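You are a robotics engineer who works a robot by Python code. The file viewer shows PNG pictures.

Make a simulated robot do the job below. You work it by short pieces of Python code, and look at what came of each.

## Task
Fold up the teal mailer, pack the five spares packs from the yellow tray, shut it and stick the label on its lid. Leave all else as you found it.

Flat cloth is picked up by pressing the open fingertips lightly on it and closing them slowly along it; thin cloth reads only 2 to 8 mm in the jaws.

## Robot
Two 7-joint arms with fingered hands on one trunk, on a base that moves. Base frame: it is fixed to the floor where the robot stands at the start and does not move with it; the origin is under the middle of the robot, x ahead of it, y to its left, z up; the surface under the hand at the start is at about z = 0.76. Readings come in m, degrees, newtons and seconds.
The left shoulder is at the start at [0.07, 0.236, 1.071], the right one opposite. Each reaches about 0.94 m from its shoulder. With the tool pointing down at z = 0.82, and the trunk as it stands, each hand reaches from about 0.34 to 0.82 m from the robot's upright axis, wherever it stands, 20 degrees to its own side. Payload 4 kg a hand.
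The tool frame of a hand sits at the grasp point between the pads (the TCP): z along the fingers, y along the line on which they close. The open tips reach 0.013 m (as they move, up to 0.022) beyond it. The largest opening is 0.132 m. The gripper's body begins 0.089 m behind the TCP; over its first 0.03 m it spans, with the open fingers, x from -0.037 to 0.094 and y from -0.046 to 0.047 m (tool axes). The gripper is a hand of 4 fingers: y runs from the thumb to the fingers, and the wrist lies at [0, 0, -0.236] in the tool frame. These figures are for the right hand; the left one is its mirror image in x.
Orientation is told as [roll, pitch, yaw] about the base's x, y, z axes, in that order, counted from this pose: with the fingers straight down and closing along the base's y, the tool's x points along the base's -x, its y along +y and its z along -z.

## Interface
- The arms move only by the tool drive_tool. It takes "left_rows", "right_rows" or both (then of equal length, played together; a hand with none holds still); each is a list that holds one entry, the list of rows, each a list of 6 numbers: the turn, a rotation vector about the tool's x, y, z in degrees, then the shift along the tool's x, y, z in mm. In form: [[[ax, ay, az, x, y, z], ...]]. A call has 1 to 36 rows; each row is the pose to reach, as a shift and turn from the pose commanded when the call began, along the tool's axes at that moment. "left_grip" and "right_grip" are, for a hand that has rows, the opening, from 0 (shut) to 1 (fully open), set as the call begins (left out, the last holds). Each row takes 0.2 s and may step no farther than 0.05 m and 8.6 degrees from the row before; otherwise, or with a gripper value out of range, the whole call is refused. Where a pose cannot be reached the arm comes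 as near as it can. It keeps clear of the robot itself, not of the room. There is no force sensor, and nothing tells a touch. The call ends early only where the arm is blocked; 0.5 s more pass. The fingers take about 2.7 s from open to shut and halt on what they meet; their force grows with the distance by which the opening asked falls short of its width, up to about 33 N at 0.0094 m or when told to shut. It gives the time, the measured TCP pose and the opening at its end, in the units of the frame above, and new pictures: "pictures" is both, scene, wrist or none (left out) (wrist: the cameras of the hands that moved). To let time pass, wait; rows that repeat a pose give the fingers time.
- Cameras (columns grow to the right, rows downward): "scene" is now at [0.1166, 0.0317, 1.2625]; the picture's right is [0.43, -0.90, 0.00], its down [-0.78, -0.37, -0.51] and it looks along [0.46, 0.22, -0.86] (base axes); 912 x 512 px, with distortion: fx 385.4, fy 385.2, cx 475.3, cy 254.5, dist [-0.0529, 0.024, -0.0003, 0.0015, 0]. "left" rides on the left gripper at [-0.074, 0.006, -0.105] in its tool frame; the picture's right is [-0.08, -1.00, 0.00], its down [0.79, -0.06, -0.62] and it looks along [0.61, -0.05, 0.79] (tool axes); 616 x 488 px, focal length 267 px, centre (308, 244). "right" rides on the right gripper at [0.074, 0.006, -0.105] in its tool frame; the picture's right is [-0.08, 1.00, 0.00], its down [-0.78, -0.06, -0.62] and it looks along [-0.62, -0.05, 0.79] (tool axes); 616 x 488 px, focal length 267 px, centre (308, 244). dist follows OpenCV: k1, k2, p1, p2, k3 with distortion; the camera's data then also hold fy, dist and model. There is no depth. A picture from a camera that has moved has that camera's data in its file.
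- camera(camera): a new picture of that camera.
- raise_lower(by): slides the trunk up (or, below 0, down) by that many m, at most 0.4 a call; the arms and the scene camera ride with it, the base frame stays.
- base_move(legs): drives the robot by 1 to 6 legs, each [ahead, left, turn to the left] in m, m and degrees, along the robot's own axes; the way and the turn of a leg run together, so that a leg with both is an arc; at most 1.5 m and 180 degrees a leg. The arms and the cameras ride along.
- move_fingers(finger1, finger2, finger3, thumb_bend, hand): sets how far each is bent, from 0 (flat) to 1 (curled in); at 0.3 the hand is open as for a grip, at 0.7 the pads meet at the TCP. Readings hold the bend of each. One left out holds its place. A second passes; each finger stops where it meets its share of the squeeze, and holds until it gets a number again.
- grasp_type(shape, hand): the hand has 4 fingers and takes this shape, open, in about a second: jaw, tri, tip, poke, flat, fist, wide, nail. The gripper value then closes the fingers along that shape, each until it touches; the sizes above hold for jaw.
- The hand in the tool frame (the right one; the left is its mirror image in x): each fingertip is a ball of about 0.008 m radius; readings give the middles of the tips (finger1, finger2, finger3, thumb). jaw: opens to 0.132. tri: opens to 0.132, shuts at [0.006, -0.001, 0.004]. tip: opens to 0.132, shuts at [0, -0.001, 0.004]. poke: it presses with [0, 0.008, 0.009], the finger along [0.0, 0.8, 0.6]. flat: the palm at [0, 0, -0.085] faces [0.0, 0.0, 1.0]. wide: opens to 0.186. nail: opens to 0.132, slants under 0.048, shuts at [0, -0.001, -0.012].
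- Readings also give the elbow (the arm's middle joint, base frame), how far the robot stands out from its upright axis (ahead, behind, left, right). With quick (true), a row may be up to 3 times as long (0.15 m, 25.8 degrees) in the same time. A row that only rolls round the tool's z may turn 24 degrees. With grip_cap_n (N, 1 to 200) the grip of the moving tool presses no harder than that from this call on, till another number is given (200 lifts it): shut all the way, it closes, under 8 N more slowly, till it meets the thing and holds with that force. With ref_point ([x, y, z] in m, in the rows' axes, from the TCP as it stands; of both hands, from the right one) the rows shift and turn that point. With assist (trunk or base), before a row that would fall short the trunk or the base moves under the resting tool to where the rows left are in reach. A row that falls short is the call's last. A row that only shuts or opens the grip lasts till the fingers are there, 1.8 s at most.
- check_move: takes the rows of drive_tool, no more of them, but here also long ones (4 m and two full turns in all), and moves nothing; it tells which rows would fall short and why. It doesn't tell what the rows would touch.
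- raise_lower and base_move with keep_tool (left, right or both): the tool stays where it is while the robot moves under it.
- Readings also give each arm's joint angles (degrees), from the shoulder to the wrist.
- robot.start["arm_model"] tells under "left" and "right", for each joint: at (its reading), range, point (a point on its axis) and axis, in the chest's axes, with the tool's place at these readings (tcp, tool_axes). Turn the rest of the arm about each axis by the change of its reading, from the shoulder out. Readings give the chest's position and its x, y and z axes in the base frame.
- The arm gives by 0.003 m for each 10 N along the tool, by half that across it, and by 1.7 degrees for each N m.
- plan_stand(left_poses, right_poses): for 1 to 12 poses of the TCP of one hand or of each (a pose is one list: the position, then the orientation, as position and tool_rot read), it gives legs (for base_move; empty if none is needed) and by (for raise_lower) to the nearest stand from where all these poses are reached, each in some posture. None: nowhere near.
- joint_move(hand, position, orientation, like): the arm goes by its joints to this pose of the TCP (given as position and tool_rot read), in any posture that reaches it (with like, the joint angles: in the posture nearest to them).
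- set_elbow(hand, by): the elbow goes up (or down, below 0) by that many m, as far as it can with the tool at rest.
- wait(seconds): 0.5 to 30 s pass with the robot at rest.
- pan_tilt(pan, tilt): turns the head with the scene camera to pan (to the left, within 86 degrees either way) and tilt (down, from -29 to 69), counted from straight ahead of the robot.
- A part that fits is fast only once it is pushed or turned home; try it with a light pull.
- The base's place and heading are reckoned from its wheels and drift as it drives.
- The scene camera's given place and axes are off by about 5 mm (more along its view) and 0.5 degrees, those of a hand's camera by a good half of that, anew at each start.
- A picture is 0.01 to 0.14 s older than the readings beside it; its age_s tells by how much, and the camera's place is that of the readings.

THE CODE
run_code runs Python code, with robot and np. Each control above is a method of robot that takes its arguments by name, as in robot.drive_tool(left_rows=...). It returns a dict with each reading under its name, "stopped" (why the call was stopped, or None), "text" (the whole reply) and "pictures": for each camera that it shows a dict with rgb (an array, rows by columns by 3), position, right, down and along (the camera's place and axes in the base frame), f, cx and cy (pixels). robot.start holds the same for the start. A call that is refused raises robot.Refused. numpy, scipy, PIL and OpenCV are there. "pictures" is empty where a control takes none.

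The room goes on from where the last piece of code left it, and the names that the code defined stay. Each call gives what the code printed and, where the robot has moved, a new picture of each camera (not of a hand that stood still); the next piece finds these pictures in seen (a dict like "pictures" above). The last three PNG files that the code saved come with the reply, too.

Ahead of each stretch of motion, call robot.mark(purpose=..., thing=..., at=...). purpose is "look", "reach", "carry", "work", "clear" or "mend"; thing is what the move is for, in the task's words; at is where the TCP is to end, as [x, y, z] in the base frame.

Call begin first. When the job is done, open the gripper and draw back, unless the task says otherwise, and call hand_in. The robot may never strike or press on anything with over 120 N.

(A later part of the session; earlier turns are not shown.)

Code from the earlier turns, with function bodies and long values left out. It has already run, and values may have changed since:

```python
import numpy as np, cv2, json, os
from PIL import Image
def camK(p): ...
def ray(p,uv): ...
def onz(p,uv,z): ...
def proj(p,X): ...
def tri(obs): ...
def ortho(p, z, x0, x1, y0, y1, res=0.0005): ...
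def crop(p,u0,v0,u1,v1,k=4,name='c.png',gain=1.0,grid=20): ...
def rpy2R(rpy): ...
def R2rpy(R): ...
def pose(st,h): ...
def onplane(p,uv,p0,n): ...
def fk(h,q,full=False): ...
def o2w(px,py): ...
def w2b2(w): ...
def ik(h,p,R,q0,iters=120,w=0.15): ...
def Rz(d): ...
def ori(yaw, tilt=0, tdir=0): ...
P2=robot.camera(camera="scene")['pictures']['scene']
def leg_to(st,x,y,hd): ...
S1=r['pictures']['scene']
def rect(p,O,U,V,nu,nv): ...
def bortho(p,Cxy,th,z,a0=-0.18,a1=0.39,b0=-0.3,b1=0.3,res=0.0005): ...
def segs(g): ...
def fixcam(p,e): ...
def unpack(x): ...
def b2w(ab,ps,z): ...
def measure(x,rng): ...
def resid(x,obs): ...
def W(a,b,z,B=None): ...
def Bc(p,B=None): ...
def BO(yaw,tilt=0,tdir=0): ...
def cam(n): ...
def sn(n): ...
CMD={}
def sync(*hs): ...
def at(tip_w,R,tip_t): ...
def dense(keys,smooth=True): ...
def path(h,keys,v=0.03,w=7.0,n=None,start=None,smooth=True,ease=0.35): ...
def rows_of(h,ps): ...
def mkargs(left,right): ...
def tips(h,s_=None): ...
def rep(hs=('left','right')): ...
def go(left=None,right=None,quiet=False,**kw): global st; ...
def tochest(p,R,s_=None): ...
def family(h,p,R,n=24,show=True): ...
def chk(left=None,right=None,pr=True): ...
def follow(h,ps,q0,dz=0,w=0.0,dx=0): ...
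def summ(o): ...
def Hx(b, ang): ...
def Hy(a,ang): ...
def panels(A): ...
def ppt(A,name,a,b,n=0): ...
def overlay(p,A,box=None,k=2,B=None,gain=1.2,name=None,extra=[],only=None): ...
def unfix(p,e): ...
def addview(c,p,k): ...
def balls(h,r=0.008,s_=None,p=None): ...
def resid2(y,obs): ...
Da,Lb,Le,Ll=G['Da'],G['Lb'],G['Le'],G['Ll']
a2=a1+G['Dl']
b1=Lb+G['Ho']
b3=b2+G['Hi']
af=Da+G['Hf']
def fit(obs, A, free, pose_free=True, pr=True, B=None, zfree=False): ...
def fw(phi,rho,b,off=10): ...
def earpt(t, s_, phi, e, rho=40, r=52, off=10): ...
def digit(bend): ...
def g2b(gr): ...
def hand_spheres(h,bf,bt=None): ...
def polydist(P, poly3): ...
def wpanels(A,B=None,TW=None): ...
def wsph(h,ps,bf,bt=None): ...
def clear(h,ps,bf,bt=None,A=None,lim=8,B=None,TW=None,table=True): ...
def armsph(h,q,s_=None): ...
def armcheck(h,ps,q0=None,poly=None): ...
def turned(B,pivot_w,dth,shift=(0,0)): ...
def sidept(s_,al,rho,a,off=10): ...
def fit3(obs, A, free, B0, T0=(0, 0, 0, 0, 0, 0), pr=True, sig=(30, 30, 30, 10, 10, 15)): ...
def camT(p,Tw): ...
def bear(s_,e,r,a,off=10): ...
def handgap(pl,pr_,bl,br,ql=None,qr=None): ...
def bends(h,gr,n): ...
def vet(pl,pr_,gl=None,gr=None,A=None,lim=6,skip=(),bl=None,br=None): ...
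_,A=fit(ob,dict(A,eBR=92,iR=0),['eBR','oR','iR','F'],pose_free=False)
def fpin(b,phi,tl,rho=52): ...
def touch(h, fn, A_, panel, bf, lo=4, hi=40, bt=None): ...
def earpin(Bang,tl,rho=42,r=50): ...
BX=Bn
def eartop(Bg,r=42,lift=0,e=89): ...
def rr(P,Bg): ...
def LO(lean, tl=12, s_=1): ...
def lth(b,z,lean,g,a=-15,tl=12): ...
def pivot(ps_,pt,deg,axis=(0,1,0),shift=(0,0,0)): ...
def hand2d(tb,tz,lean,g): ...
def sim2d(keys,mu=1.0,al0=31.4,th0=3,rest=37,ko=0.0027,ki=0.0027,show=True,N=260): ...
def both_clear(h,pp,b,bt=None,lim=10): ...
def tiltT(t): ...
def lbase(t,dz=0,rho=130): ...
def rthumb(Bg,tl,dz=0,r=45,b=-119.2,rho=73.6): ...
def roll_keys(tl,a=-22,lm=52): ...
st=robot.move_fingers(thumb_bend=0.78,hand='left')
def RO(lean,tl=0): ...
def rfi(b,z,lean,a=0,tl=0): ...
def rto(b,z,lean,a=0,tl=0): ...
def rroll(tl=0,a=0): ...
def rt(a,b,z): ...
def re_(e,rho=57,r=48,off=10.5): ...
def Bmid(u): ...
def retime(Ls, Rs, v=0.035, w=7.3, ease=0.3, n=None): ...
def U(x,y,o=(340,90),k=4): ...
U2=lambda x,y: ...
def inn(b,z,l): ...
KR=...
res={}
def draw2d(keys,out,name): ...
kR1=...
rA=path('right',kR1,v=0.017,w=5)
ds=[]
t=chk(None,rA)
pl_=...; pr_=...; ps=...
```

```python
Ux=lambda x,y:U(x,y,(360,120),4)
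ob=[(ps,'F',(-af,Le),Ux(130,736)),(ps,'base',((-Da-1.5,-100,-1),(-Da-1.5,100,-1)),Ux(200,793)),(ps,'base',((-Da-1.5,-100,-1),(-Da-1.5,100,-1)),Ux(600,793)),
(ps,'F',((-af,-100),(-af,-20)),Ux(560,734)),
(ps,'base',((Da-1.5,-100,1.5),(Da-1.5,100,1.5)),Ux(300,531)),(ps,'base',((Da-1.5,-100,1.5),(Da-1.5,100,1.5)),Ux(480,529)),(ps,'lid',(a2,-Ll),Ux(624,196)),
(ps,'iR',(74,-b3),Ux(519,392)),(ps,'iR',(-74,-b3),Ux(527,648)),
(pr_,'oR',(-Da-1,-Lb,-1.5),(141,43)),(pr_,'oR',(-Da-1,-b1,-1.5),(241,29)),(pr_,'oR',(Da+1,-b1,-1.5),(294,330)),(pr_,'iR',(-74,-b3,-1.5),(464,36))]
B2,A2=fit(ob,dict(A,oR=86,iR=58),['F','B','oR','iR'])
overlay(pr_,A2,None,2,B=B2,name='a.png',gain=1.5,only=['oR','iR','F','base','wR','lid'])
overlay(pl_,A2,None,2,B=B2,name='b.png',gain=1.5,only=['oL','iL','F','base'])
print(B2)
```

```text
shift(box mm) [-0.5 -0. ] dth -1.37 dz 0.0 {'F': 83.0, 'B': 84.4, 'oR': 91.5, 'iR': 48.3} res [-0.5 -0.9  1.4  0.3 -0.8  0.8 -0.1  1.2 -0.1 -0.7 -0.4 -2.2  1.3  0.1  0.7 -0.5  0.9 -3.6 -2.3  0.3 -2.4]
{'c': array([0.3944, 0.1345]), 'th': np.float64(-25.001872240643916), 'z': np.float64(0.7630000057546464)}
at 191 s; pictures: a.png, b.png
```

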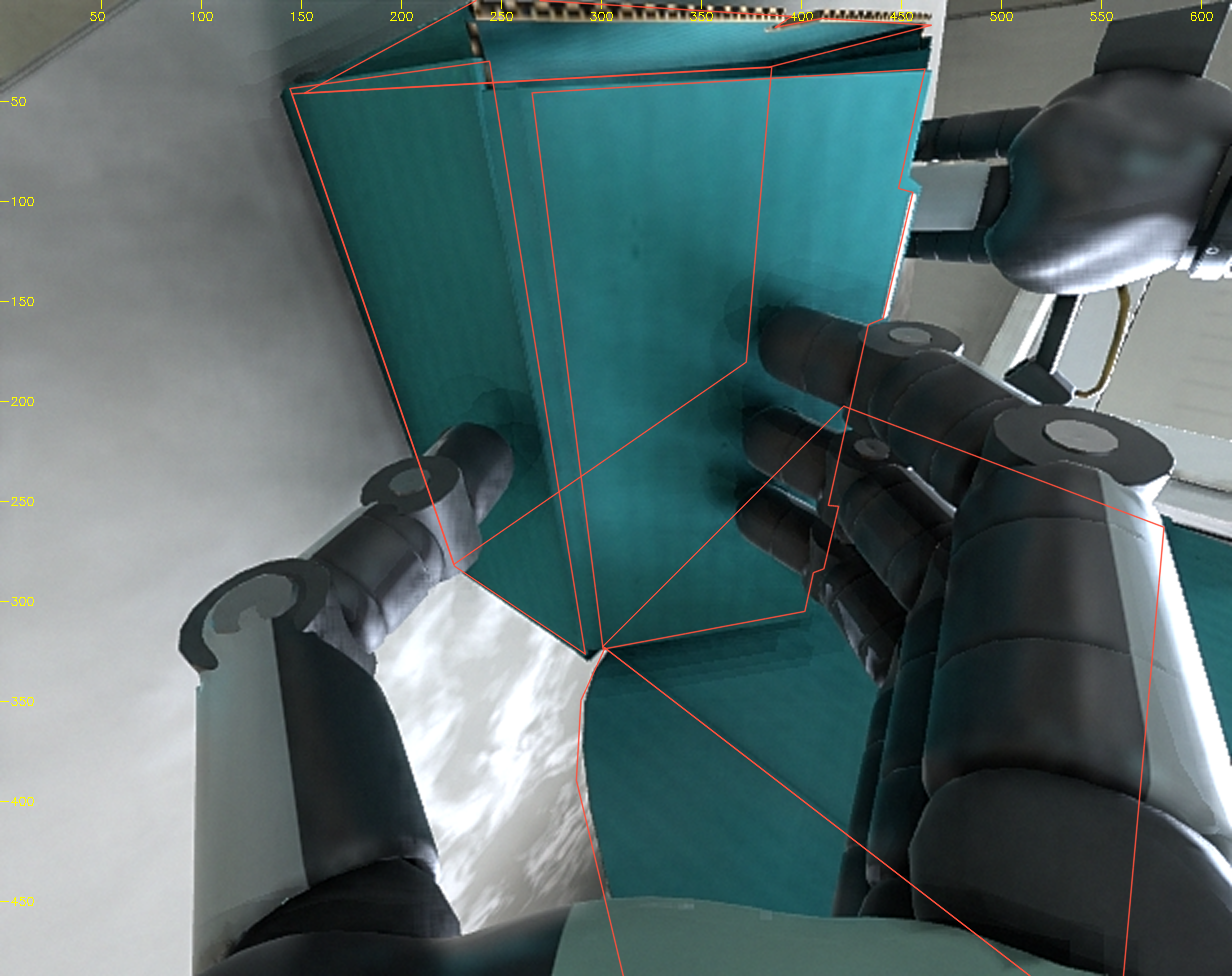

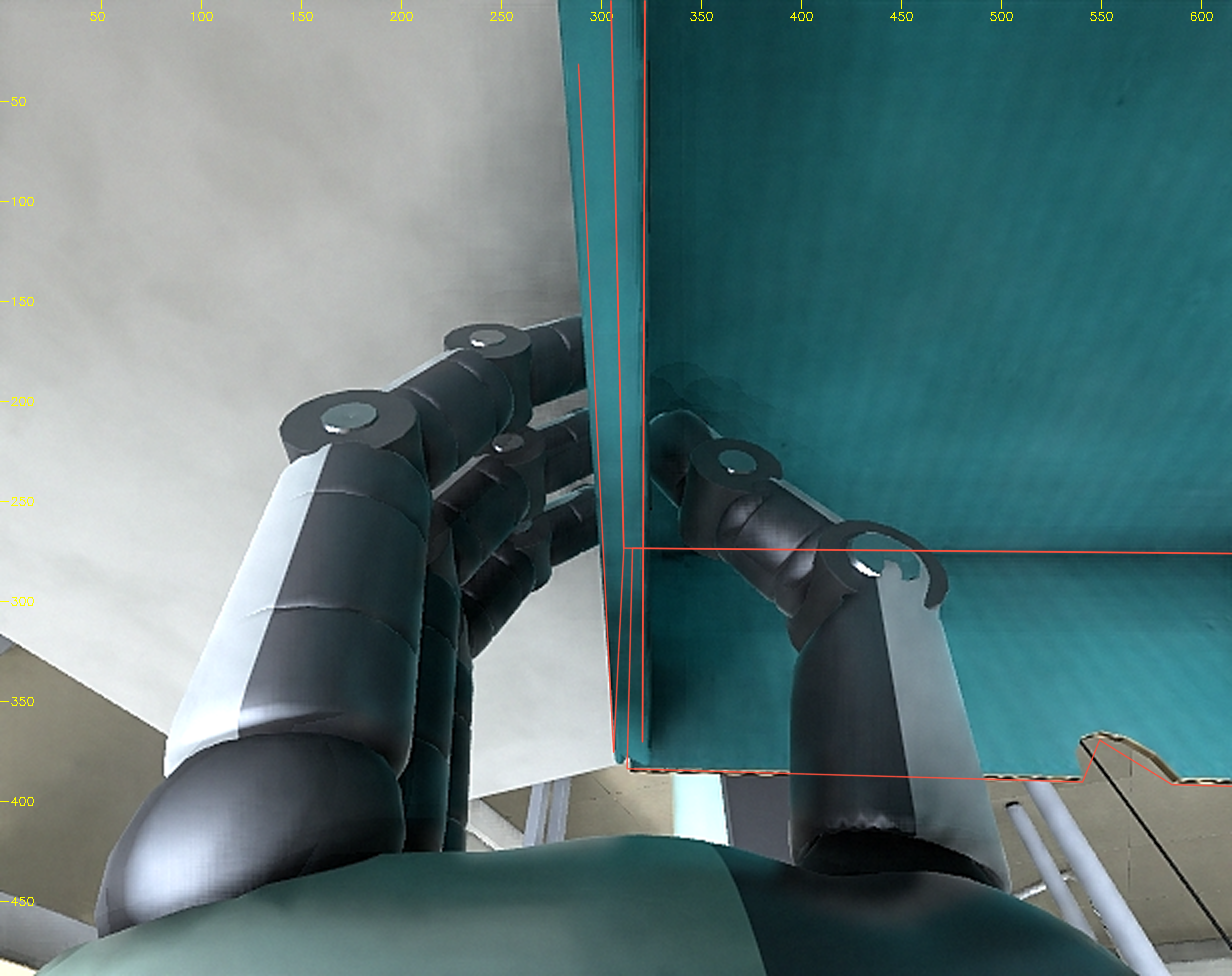

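```python
BX['th']=-24.8; BX['c']=np.array([0.3946,0.1345]); A.update(A2)
aR=-8
off=-(pose(st,'right')[0]-CMD['right'][0])*0.7
sh=lambda p:(p[0]+off,p[1])
rB=path('right',[sh(rto(132,61,le,aR)) for le in (42,32,22,13,5)],v=0.014,w=5)
rC=[sh((W(aR,-b,z),RO(le))) for b,z,le in [(101,57,3.5),(106.5,46,2),(112,39,.7),(116.5,37.5,0),(117.2,37.5,0),(117.2,37.5,0),(117.2,37.5,0)]]
print(len(rB),np.round(Bc(rB[-1][0]),1))
t=vet(None,rB+rC,A=dict(A,oR=90,iR=110),skip=('oR','iR','eFR','eBR'),lim=8)
if 'every row' in t:
    robot.mark(purpose='work',thing='right inner wall of the teal mailer',at=[float(x) for x in rC[-1][0]])
    go(None,rB)
    ps=cam('scene'); pr_=cam('right')
    crop(ps,360,120,660,350,4,'a.png',1.4)
```

```text
11 [ -9.4 -94.7  66.6]
right err 0.000 margins [ 82.  40.  34.  48.  19.  93. 102.] end [  86.   17. -113.   85.  -65.   -1.   69.] arm-obstacle mm 228
hand gap (104, 'th.0', 'f1.1', 10)
CHECK 0 18 every row is in reach
t 194.1 stopped None trunk 1.2698
right tcp(box) [ -6.6 -95.   67.3] err mm [ 2.8 -0.3  0.7] deg [-0.3  0.2  0.1] w 0.0552 bend [0.54, 0.54, 0.54, 0.53]
   tips [[-29.4, -59.6, 64.8], [-7.1, -59.9, 65.4], [16.3, -60.1, 65.3], [-6.2, -131.7, 61.7]] q [87.9, 19.1, -110.1, 87.7, -64.7, 0.5, 69.3]
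at 194 s; pictures: scene, right, a.png
```

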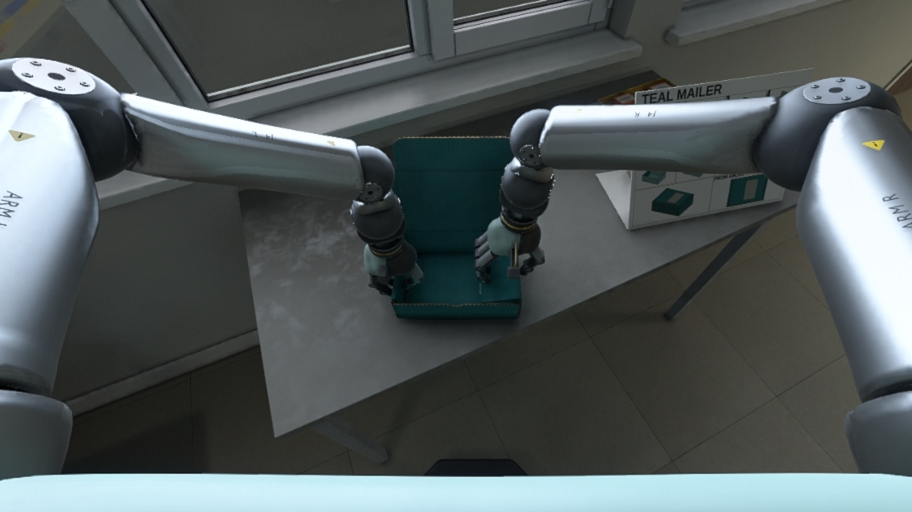

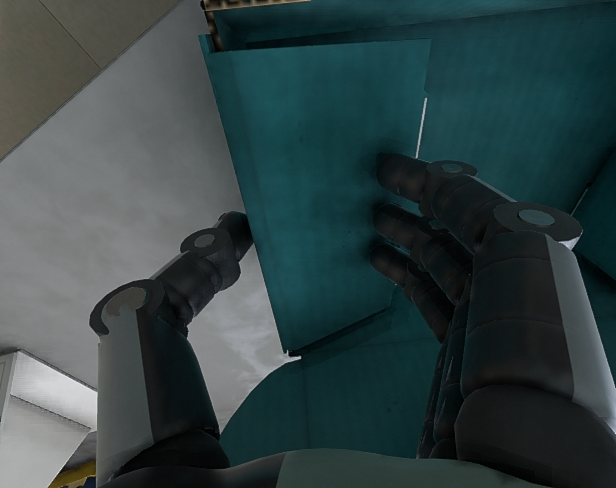

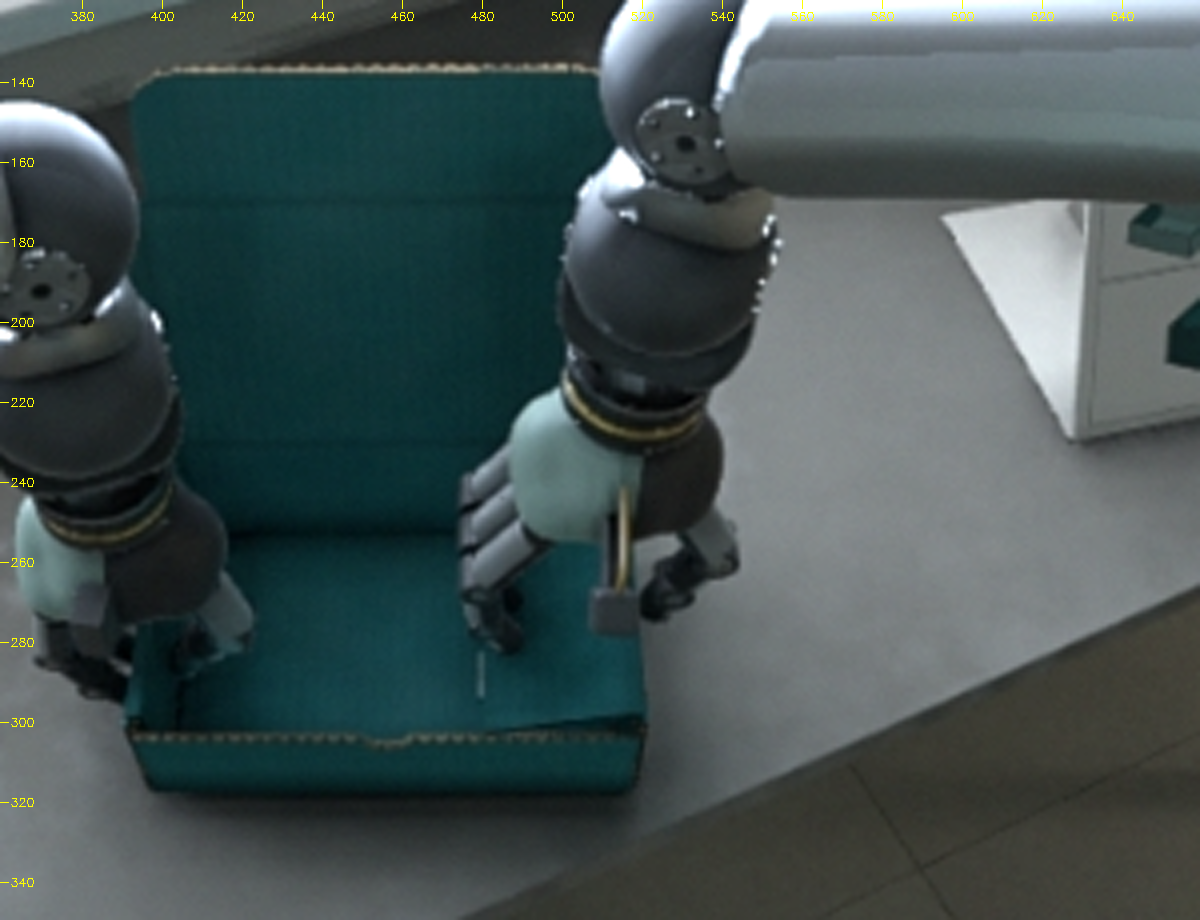

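```python
go(None,rC,right_grip=0.0,grip_cap_n=200)
pr_=cam('right'); pl_=cam('left'); ps=cam('scene')
crop(ps,360,120,660,350,4,'a.png',1.4)
```

```text
t 196.0 stopped None trunk 1.2699
right tcp(box) [  -6.3 -117.3   34.8] err mm [ 3.1 -1.  -1.1] deg [-0.1  0.4  0.1] w 0.0334 bend [0.53, 0.53, 0.53, 0.66]
   tips [[-29.2, -82.2, 29.4], [-6.8, -82.3, 28.0], [16.2, -81.4, 29.0], [-5.9, -134.2, 30.9]] q [86.6, 16.8, -114.3, 84.1, -64.6, -0.7, 68.5]
at 196 s; pictures: scene, right, a.png
```

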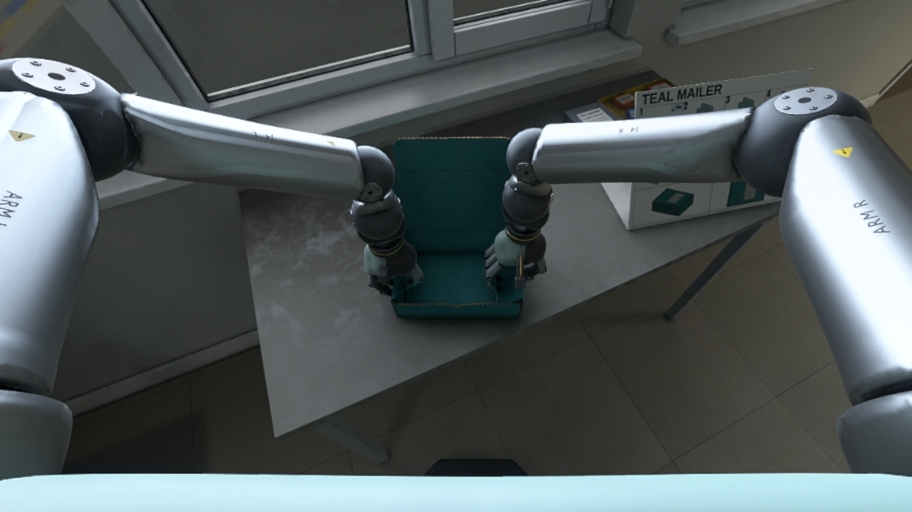

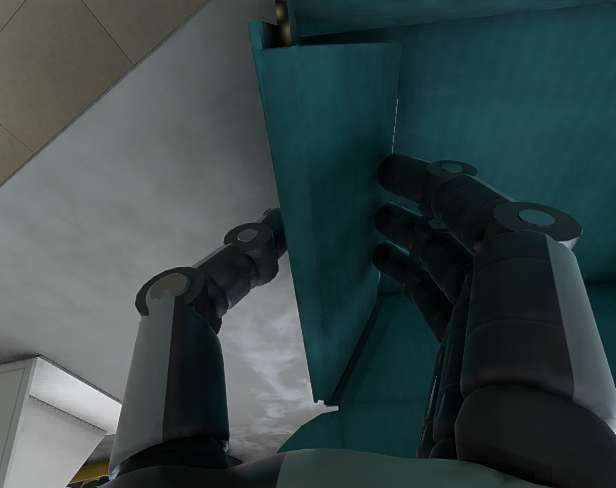

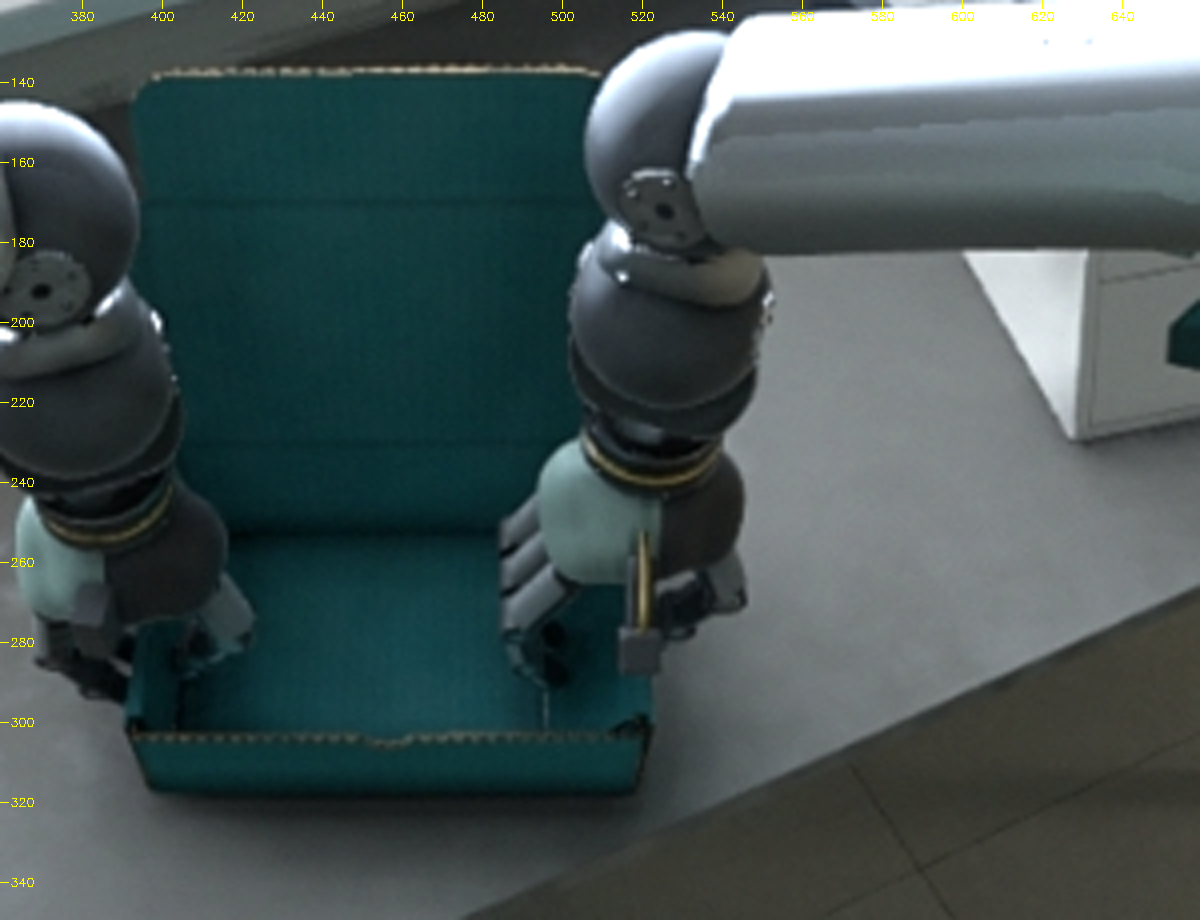

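```python
st=robot.move_fingers(finger1=0.78,finger2=0.78,finger3=0.78,thumb_bend=0.71,hand='right')
rep()
pr_=cam('right'); pl_=cam('left'); ps=cam('scene')
crop(ps,360,120,660,350,4,'a.png',1.4); crop(pr_,150,0,500,488,2,'b.png',2.0,50)
```

```text
t 197.2 stopped None trunk 1.2699
left tcp(box) [-21.  120.3  32.7] err mm [ 1.3 -0.5 -0.5] deg [ 0.1 -0.1  0.2] w 0.0192 bend [0.68, 0.69, 0.71, 0.69]
   tips [[4.0, 128.5, 28.4], [-19.7, 129.3, 27.3], [-42.9, 130.3, 26.0], [-23.0, 106.9, 28.2]] q [93.5, 23.4, -125.9, 96.2, -56.4, -5.5, -115.3]
right tcp(box) [  -8.1 -120.6   33.7] err mm [ 1.2 -4.4 -2.2] deg [-0.2  0.4  0. ] w 0.0259 bend [0.58, 0.58, 0.58, 0.71]
   tips [[-30.5, -92.9, 27.1], [-8.2, -93.8, 25.7], [14.5, -92.4, 26.4], [-9.3, -126.2, 32.7]] q [86.5, 17.0, -114.4, 84.2, -64.6, -0.7, 68.4]
at 197 s; pictures: scene, right, a.png, b.png
```

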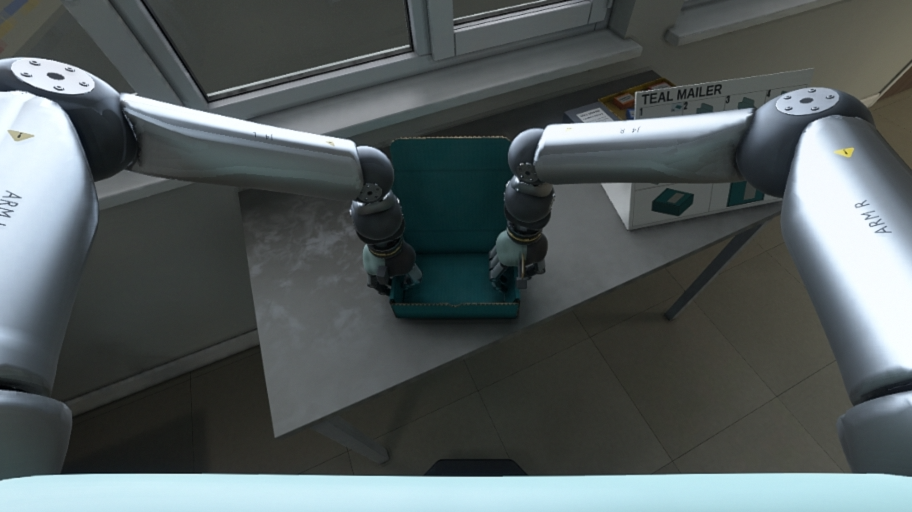

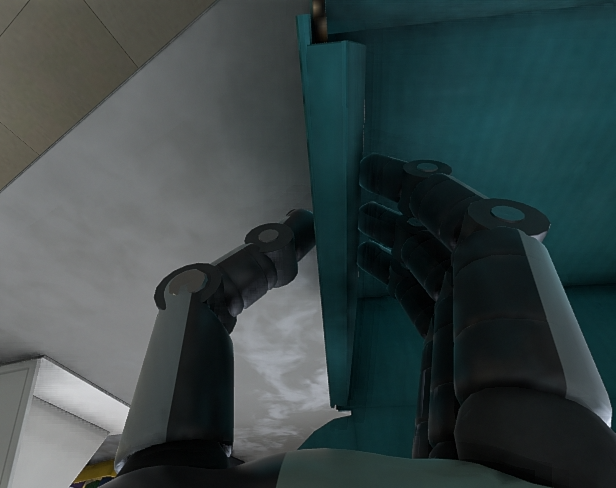

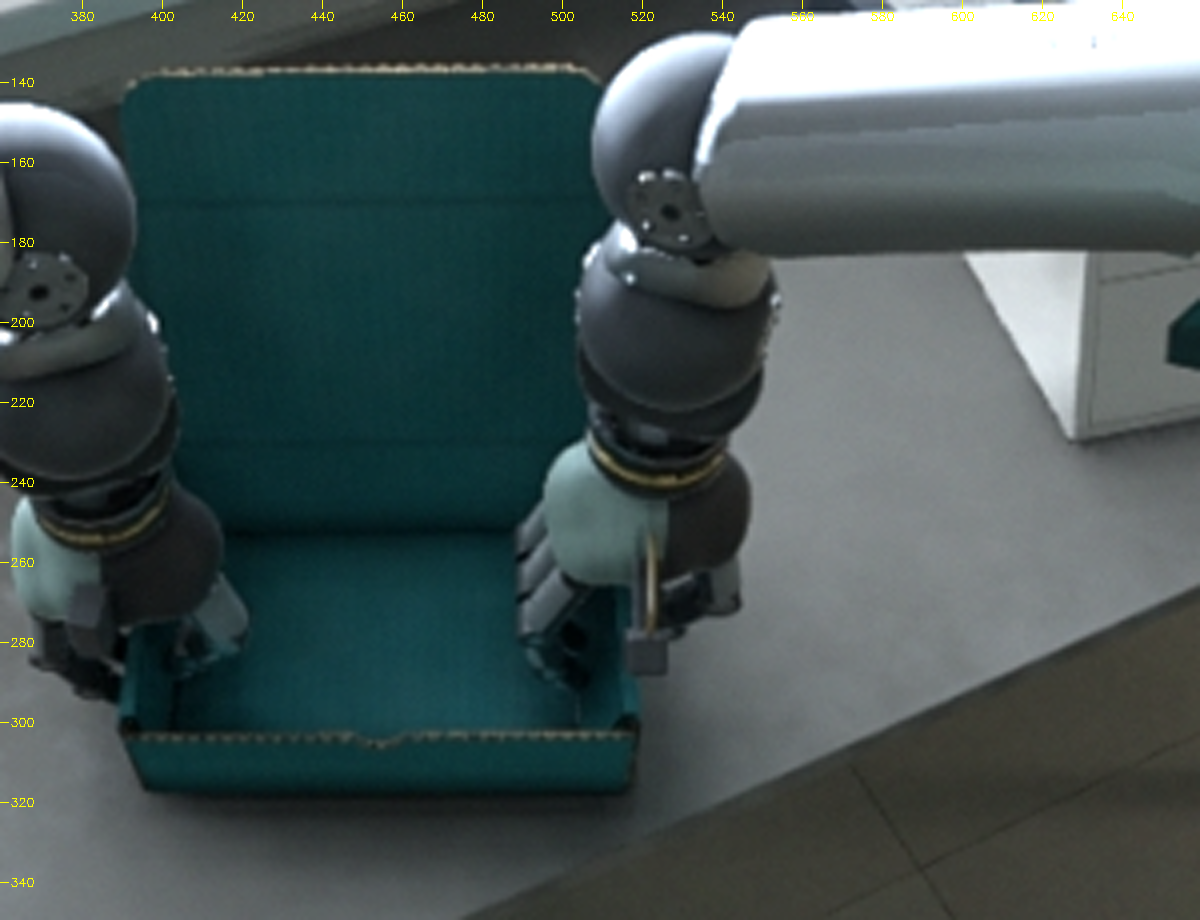

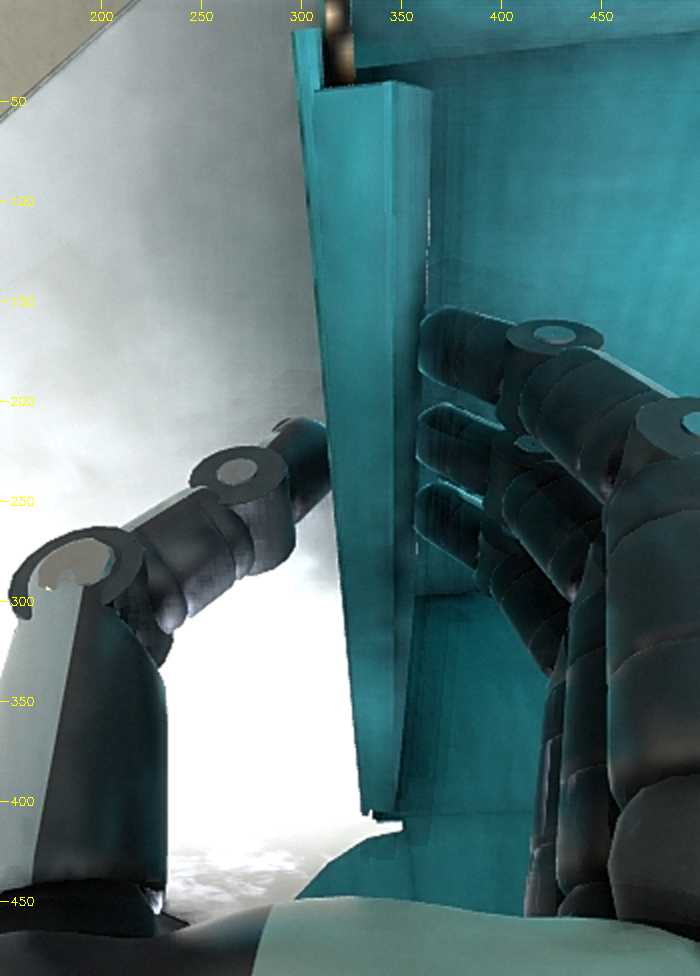

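```python
st=robot.move_fingers(finger1=0.78,finger2=0.78,finger3=0.78,hand='right')
rep()
pr_=cam('right'); pl_=cam('left'); ps=cam('scene')
crop(ps,360,120,660,350,4,'a.png',1.4); crop(pr_,150,0,500,488,2,'b.png',2.0,50)
```

```text
t 198.4 stopped None trunk 1.2699
left tcp(box) [-20.2 119.5  32.2] err mm [ 2.1 -1.3 -1. ] deg [-0.1 -0.1  0.1] w 0.0192 bend [0.68, 0.69, 0.71, 0.69]
   tips [[4.9, 127.6, 27.8], [-18.9, 128.5, 26.8], [-42.1, 129.5, 25.5], [-21.4, 106.4, 26.7]] q [93.5, 23.3, -125.8, 96.2, -56.3, -5.5, -115.3]
right tcp(box) [  -6.3 -116.7   34.4] err mm [ 3.  -0.4 -1.5] deg [-0.   0.5  0.1] w 0.0227 bend [0.64, 0.64, 0.64, 0.69]
   tips [[-30.1, -99.5, 27.3], [-5.7, -99.7, 26.6], [16.7, -99.0, 27.9], [-6.0, -129.2, 31.0]] q [86.5, 16.8, -114.3, 84.2, -64.5, -0.7, 68.5]
at 198 s; pictures: scene, right, a.png, b.png
```

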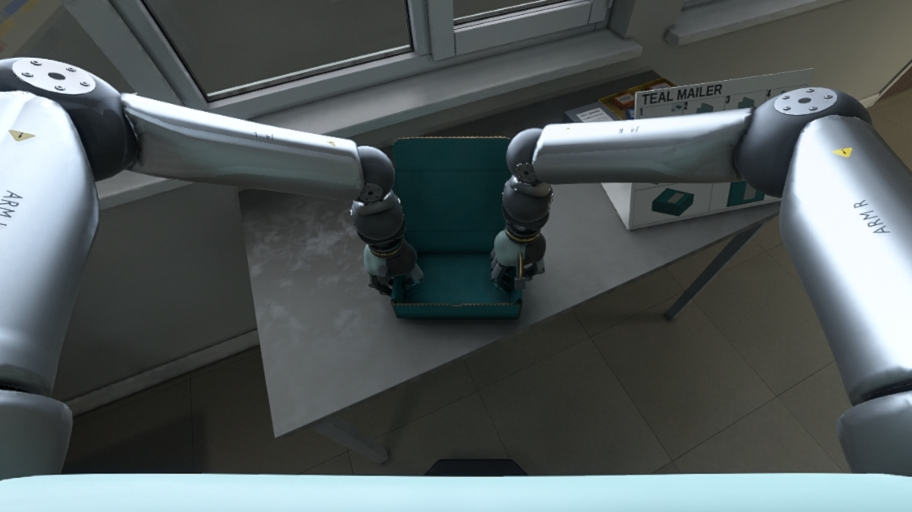

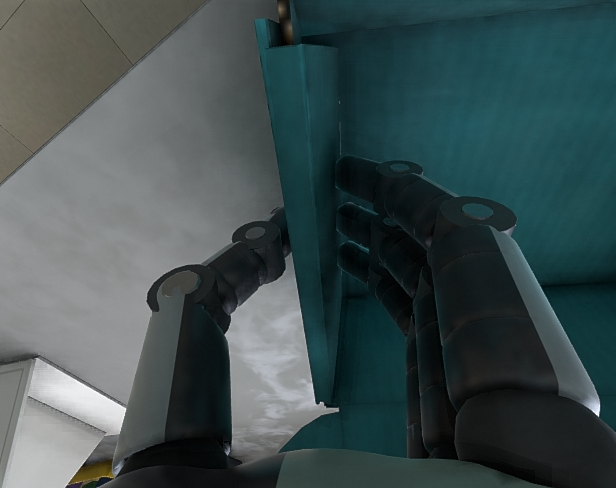

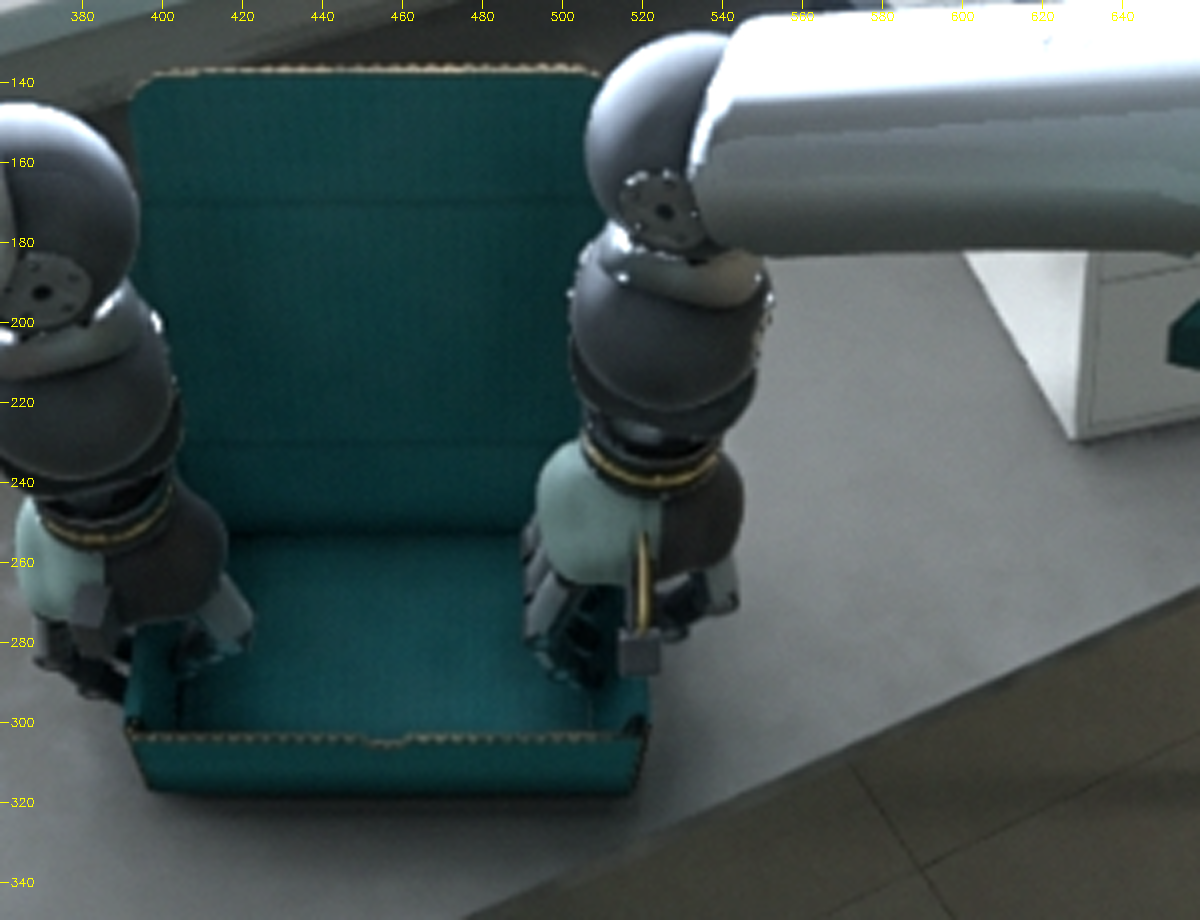

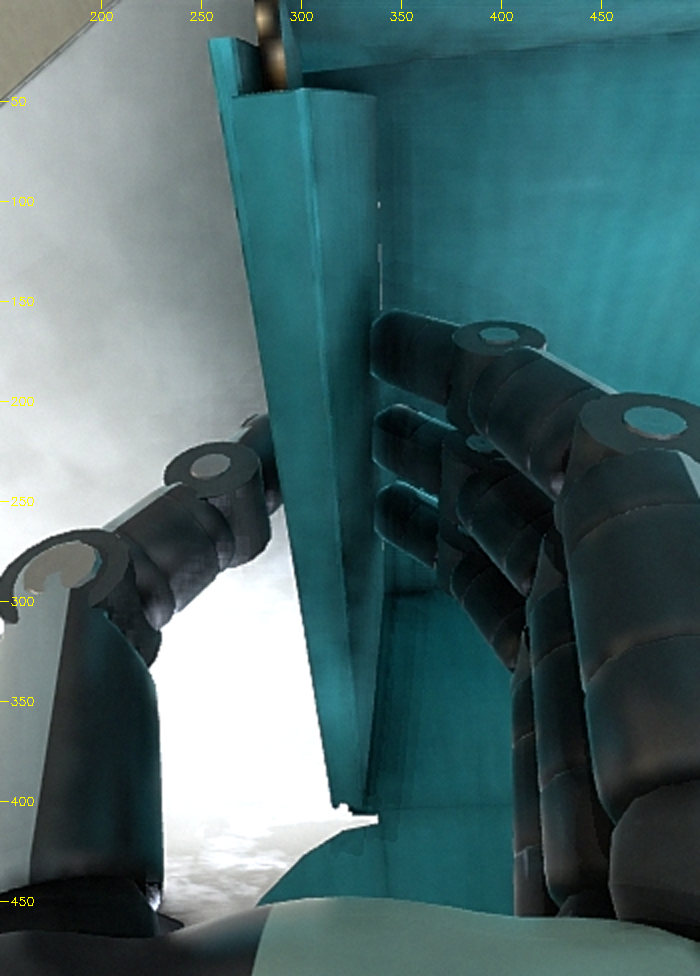

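```python
st=robot.move_fingers(finger1=0.80,finger2=0.80,finger3=0.80,hand='right')
rep()
pr_=cam('right'); pl_=cam('left'); ps=cam('scene')
crop(ps,360,120,660,350,4,'a.png',1.4); crop(pr_,150,0,500,488,2,'b.png',2.0,50)
```

```text
t 199.3 stopped None trunk 1.2699
left tcp(box) [-20.7 120.3  32.1] err mm [ 1.6 -0.5 -1.1] deg [ 0.1 -0.1  0.2] w 0.0192 bend [0.68, 0.69, 0.71, 0.69]
   tips [[3.7, 129.7, 28.5], [-19.4, 129.3, 26.7], [-42.6, 130.3, 25.4], [-22.2, 106.3, 27.6]] q [93.5, 23.4, -125.9, 96.2, -56.4, -5.5, -115.3]
right tcp(box) [  -6.9 -119.8   33.9] err mm [ 2.5 -3.5 -2. ] deg [-0.2  0.4  0. ] w 0.0159 bend [0.67, 0.67, 0.67, 0.71]
   tips [[-30.4, -106.3, 27.6], [-6.8, -106.4, 27.7], [16.6, -106.5, 27.5], [-7.0, -127.5, 31.1]] q [86.5, 16.9, -114.4, 84.2, -64.7, -0.7, 68.4]
at 199 s; pictures: scene, right, a.png, b.png
```

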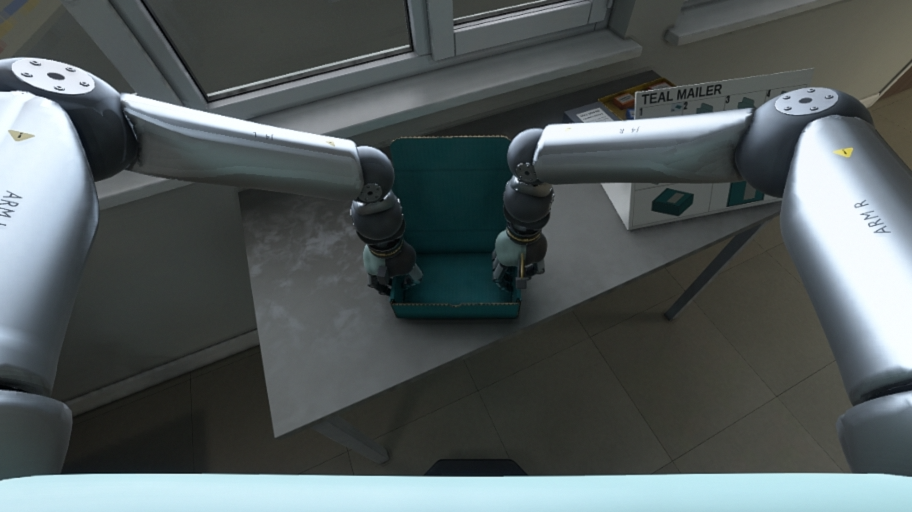

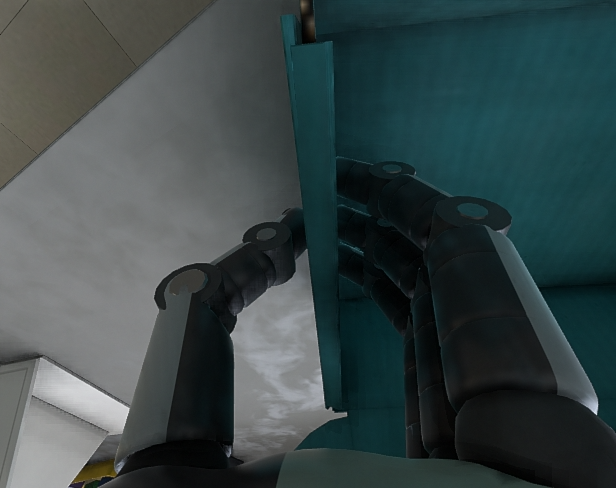

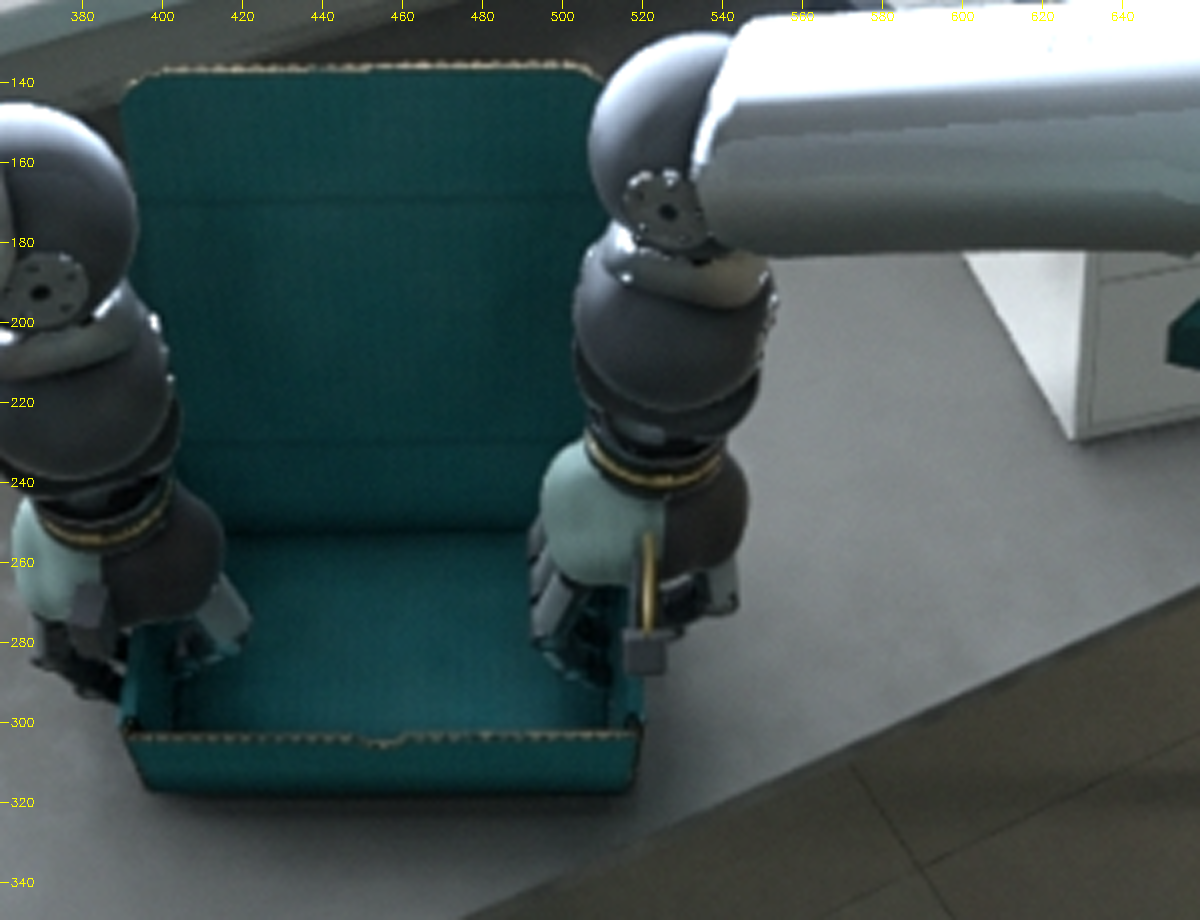

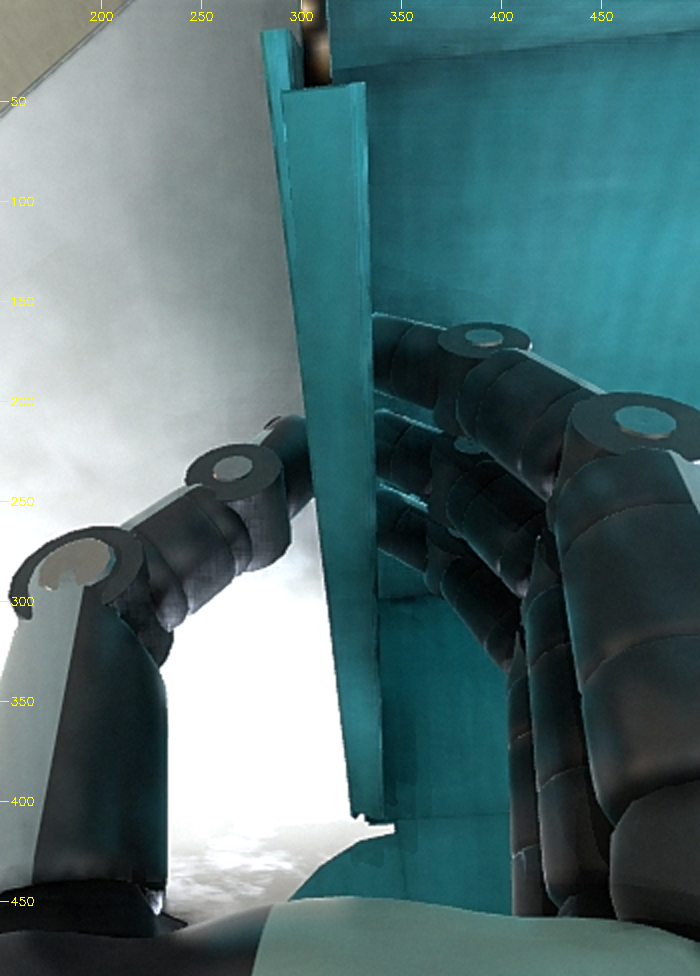

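```python
print(st['text'])
print(robot.start['text'][:1500])
for n in ['S0','S1','S2','Sc','Sa','R0','R1','R2','Ra','P0','P1','P2']:
    p=globals()[n]
    try: print(n,np.round(p['position'],3),np.round(p['along'],2),np.round(proj(p,np.array([[0.7,-0.55,0.78]])),0))
    except Exception as e: print(n,type(p))
```

```text
time_s: 199.3
left_position: [0.4263, 0.2524, 0.7951]
left_tool_rot: [3.1, -4.1, -31.2]
left_gripper_width: 0.0192
left_shape: fingers
left_bend: [0.68, 0.69, 0.71, 0.69]
left_fingertips: [[-0.0229, 0.0117, 0.0059], [0.0001, 0.0088, 0.0059], [0.0233, 0.0072, 0.0054], [0.0003, -0.0143, 0.0037]]
left_joint angles: [93.5, 23.4, -125.9, 96.2, -56.4, -5.5, -115.3]
left_elbow: [0.3969, 0.4832, 1.2689]
right_position: [0.3381, 0.0286, 0.7969]
right_tool_rot: [-0.2, 0.4, -24.8]
right_gripper_width: 0.0159
right_shape: fingers
right_bend: [0.67, 0.67, 0.67, 0.71]
right_fingertips: [[0.0235, 0.0136, 0.0064], [-0.0001, 0.0135, 0.0062], [-0.0235, 0.0134, 0.0062], [0.0001, -0.0077, 0.0028]]
right_joint angles: [86.5, 16.9, -114.4, 84.2, -64.7, -0.7, 68.4]
right_elbow: [0.1336, -0.125, 1.2391]
trunk travel left (down, up): [-0.75, 0.19]
robot x, y, heading: [-0.1119, 0.3247, -24.2]
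stands out: [0.614, 0.288, 0.431, 0.389]
chest position: [-0.1088, 0.3246, 1.2699]
chest axes: [[0.9126, -0.4088, -0.0039], [0.4088, 0.9126, 0.0], [0.0035, -0.0016, 1.0]]
head pan, tilt: [0.0, 55.1]
time_s: 0.0
left_position: [0.3992, 0.3816, 0.9635]
left_tool_rot: [-0.1, 0.2, 0.0]
left_gripper_width: 0.1319
left_shape: jaw
left_bend: [0.3, 0.3, 0.3, 0.3]
left_fingertips: [[-0.0225, 0.0737, 0.0054], [-0.0005, 0.0736, 0.0047], [0.0229, 0.0736, 0.0052], [0.0001, -0.0764, 0.0027]]
left_joint angles: [-4.1, 133.1, 16.1, 122.3, -70.6, 40.2, -132.5]
left_elbow: [0.1149, 0.4839, 1.3135]
right_position: [0.5597, -0.0029, 0.9016]
right_tool_rot: [-0.1, 0.1, 0.0]
right_gripper_width: 0.1319
right_shape: jaw
right_bend: [0.3, 0.3, 0.3, 0.3]
right_fingertips: [[0.0232, 0.0739, 0.005], [0.0003, 0.0734, 0.0049], [-0.0239, 0.0741, 0.0051], [0.0001, -0.075, 0.0044]]
right_joint angles: [116.8, 5.4, -105.6, 77.3, -83.7, 28.7, 69.9]
right_elbow: [0.3832, -0.2359, 1.2202]
trunk travel left (down, up): [-0.55, 0.39]
robot x, y, heading: [-0.0013, 0.0011, 0.1]
stands out: [0.611, 0.288, 0.569, 0.31]
chest position: [0.0035, 0.0014, 1.0712]
chest axes: [[1.0, 0.0, -0.0032], [0.0, 1.0, -0.0015], [0.0032, 0.0015, 1.0]]
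head pan, tilt: [25.5, 59.2]
S0 <class 'numpy.ndarray'>
S1 [0.006 0.276 1.466] [ 0.52 -0.23 -0.82] [[635. 116.]]
S2 [0.002 0.272 1.47 ] [ 0.52 -0.23 -0.82] [[634. 115.]]
Sc [0.003 0.27  1.468] [ 0.52 -0.23 -0.82] [[634. 114.]]
Sa [0.003 0.268 1.471] [ 0.52 -0.23 -0.82] [[633. 114.]]
R0 <class 'numpy.ndarray'>
R1 [0.332 0.134 1.008] [ 0.54 -0.3  -0.79] [[113. 416.]]
R2 [0.131 0.076 0.846] [ 0.68  0.43 -0.59] [[-787. -657.]]
Ra [ 0.535 -0.058  0.88 ] [-0.46  0.69 -0.56] [[ 32. 323.]]
P0 <class 'dict'>
P1 [ 0.118 -0.052  1.282] [ 0.54 -0.46 -0.71] [[478. 173.]]
P2 [ 0.119 -0.052  1.48 ] [ 0.54 -0.46 -0.71] [[477. 236.]]
at 199 s; pictures: none, as the robot has not moved
```

```python
Image.fromarray(P2['rgb']).save('a.png')
crop(P2,400,170,560,290,7,'b.png',1.5)
crop(S1,550,70,690,170,8,'c.png',1.5)
```

```text
at 199 s; pictures: a.png, b.png, c.png
```

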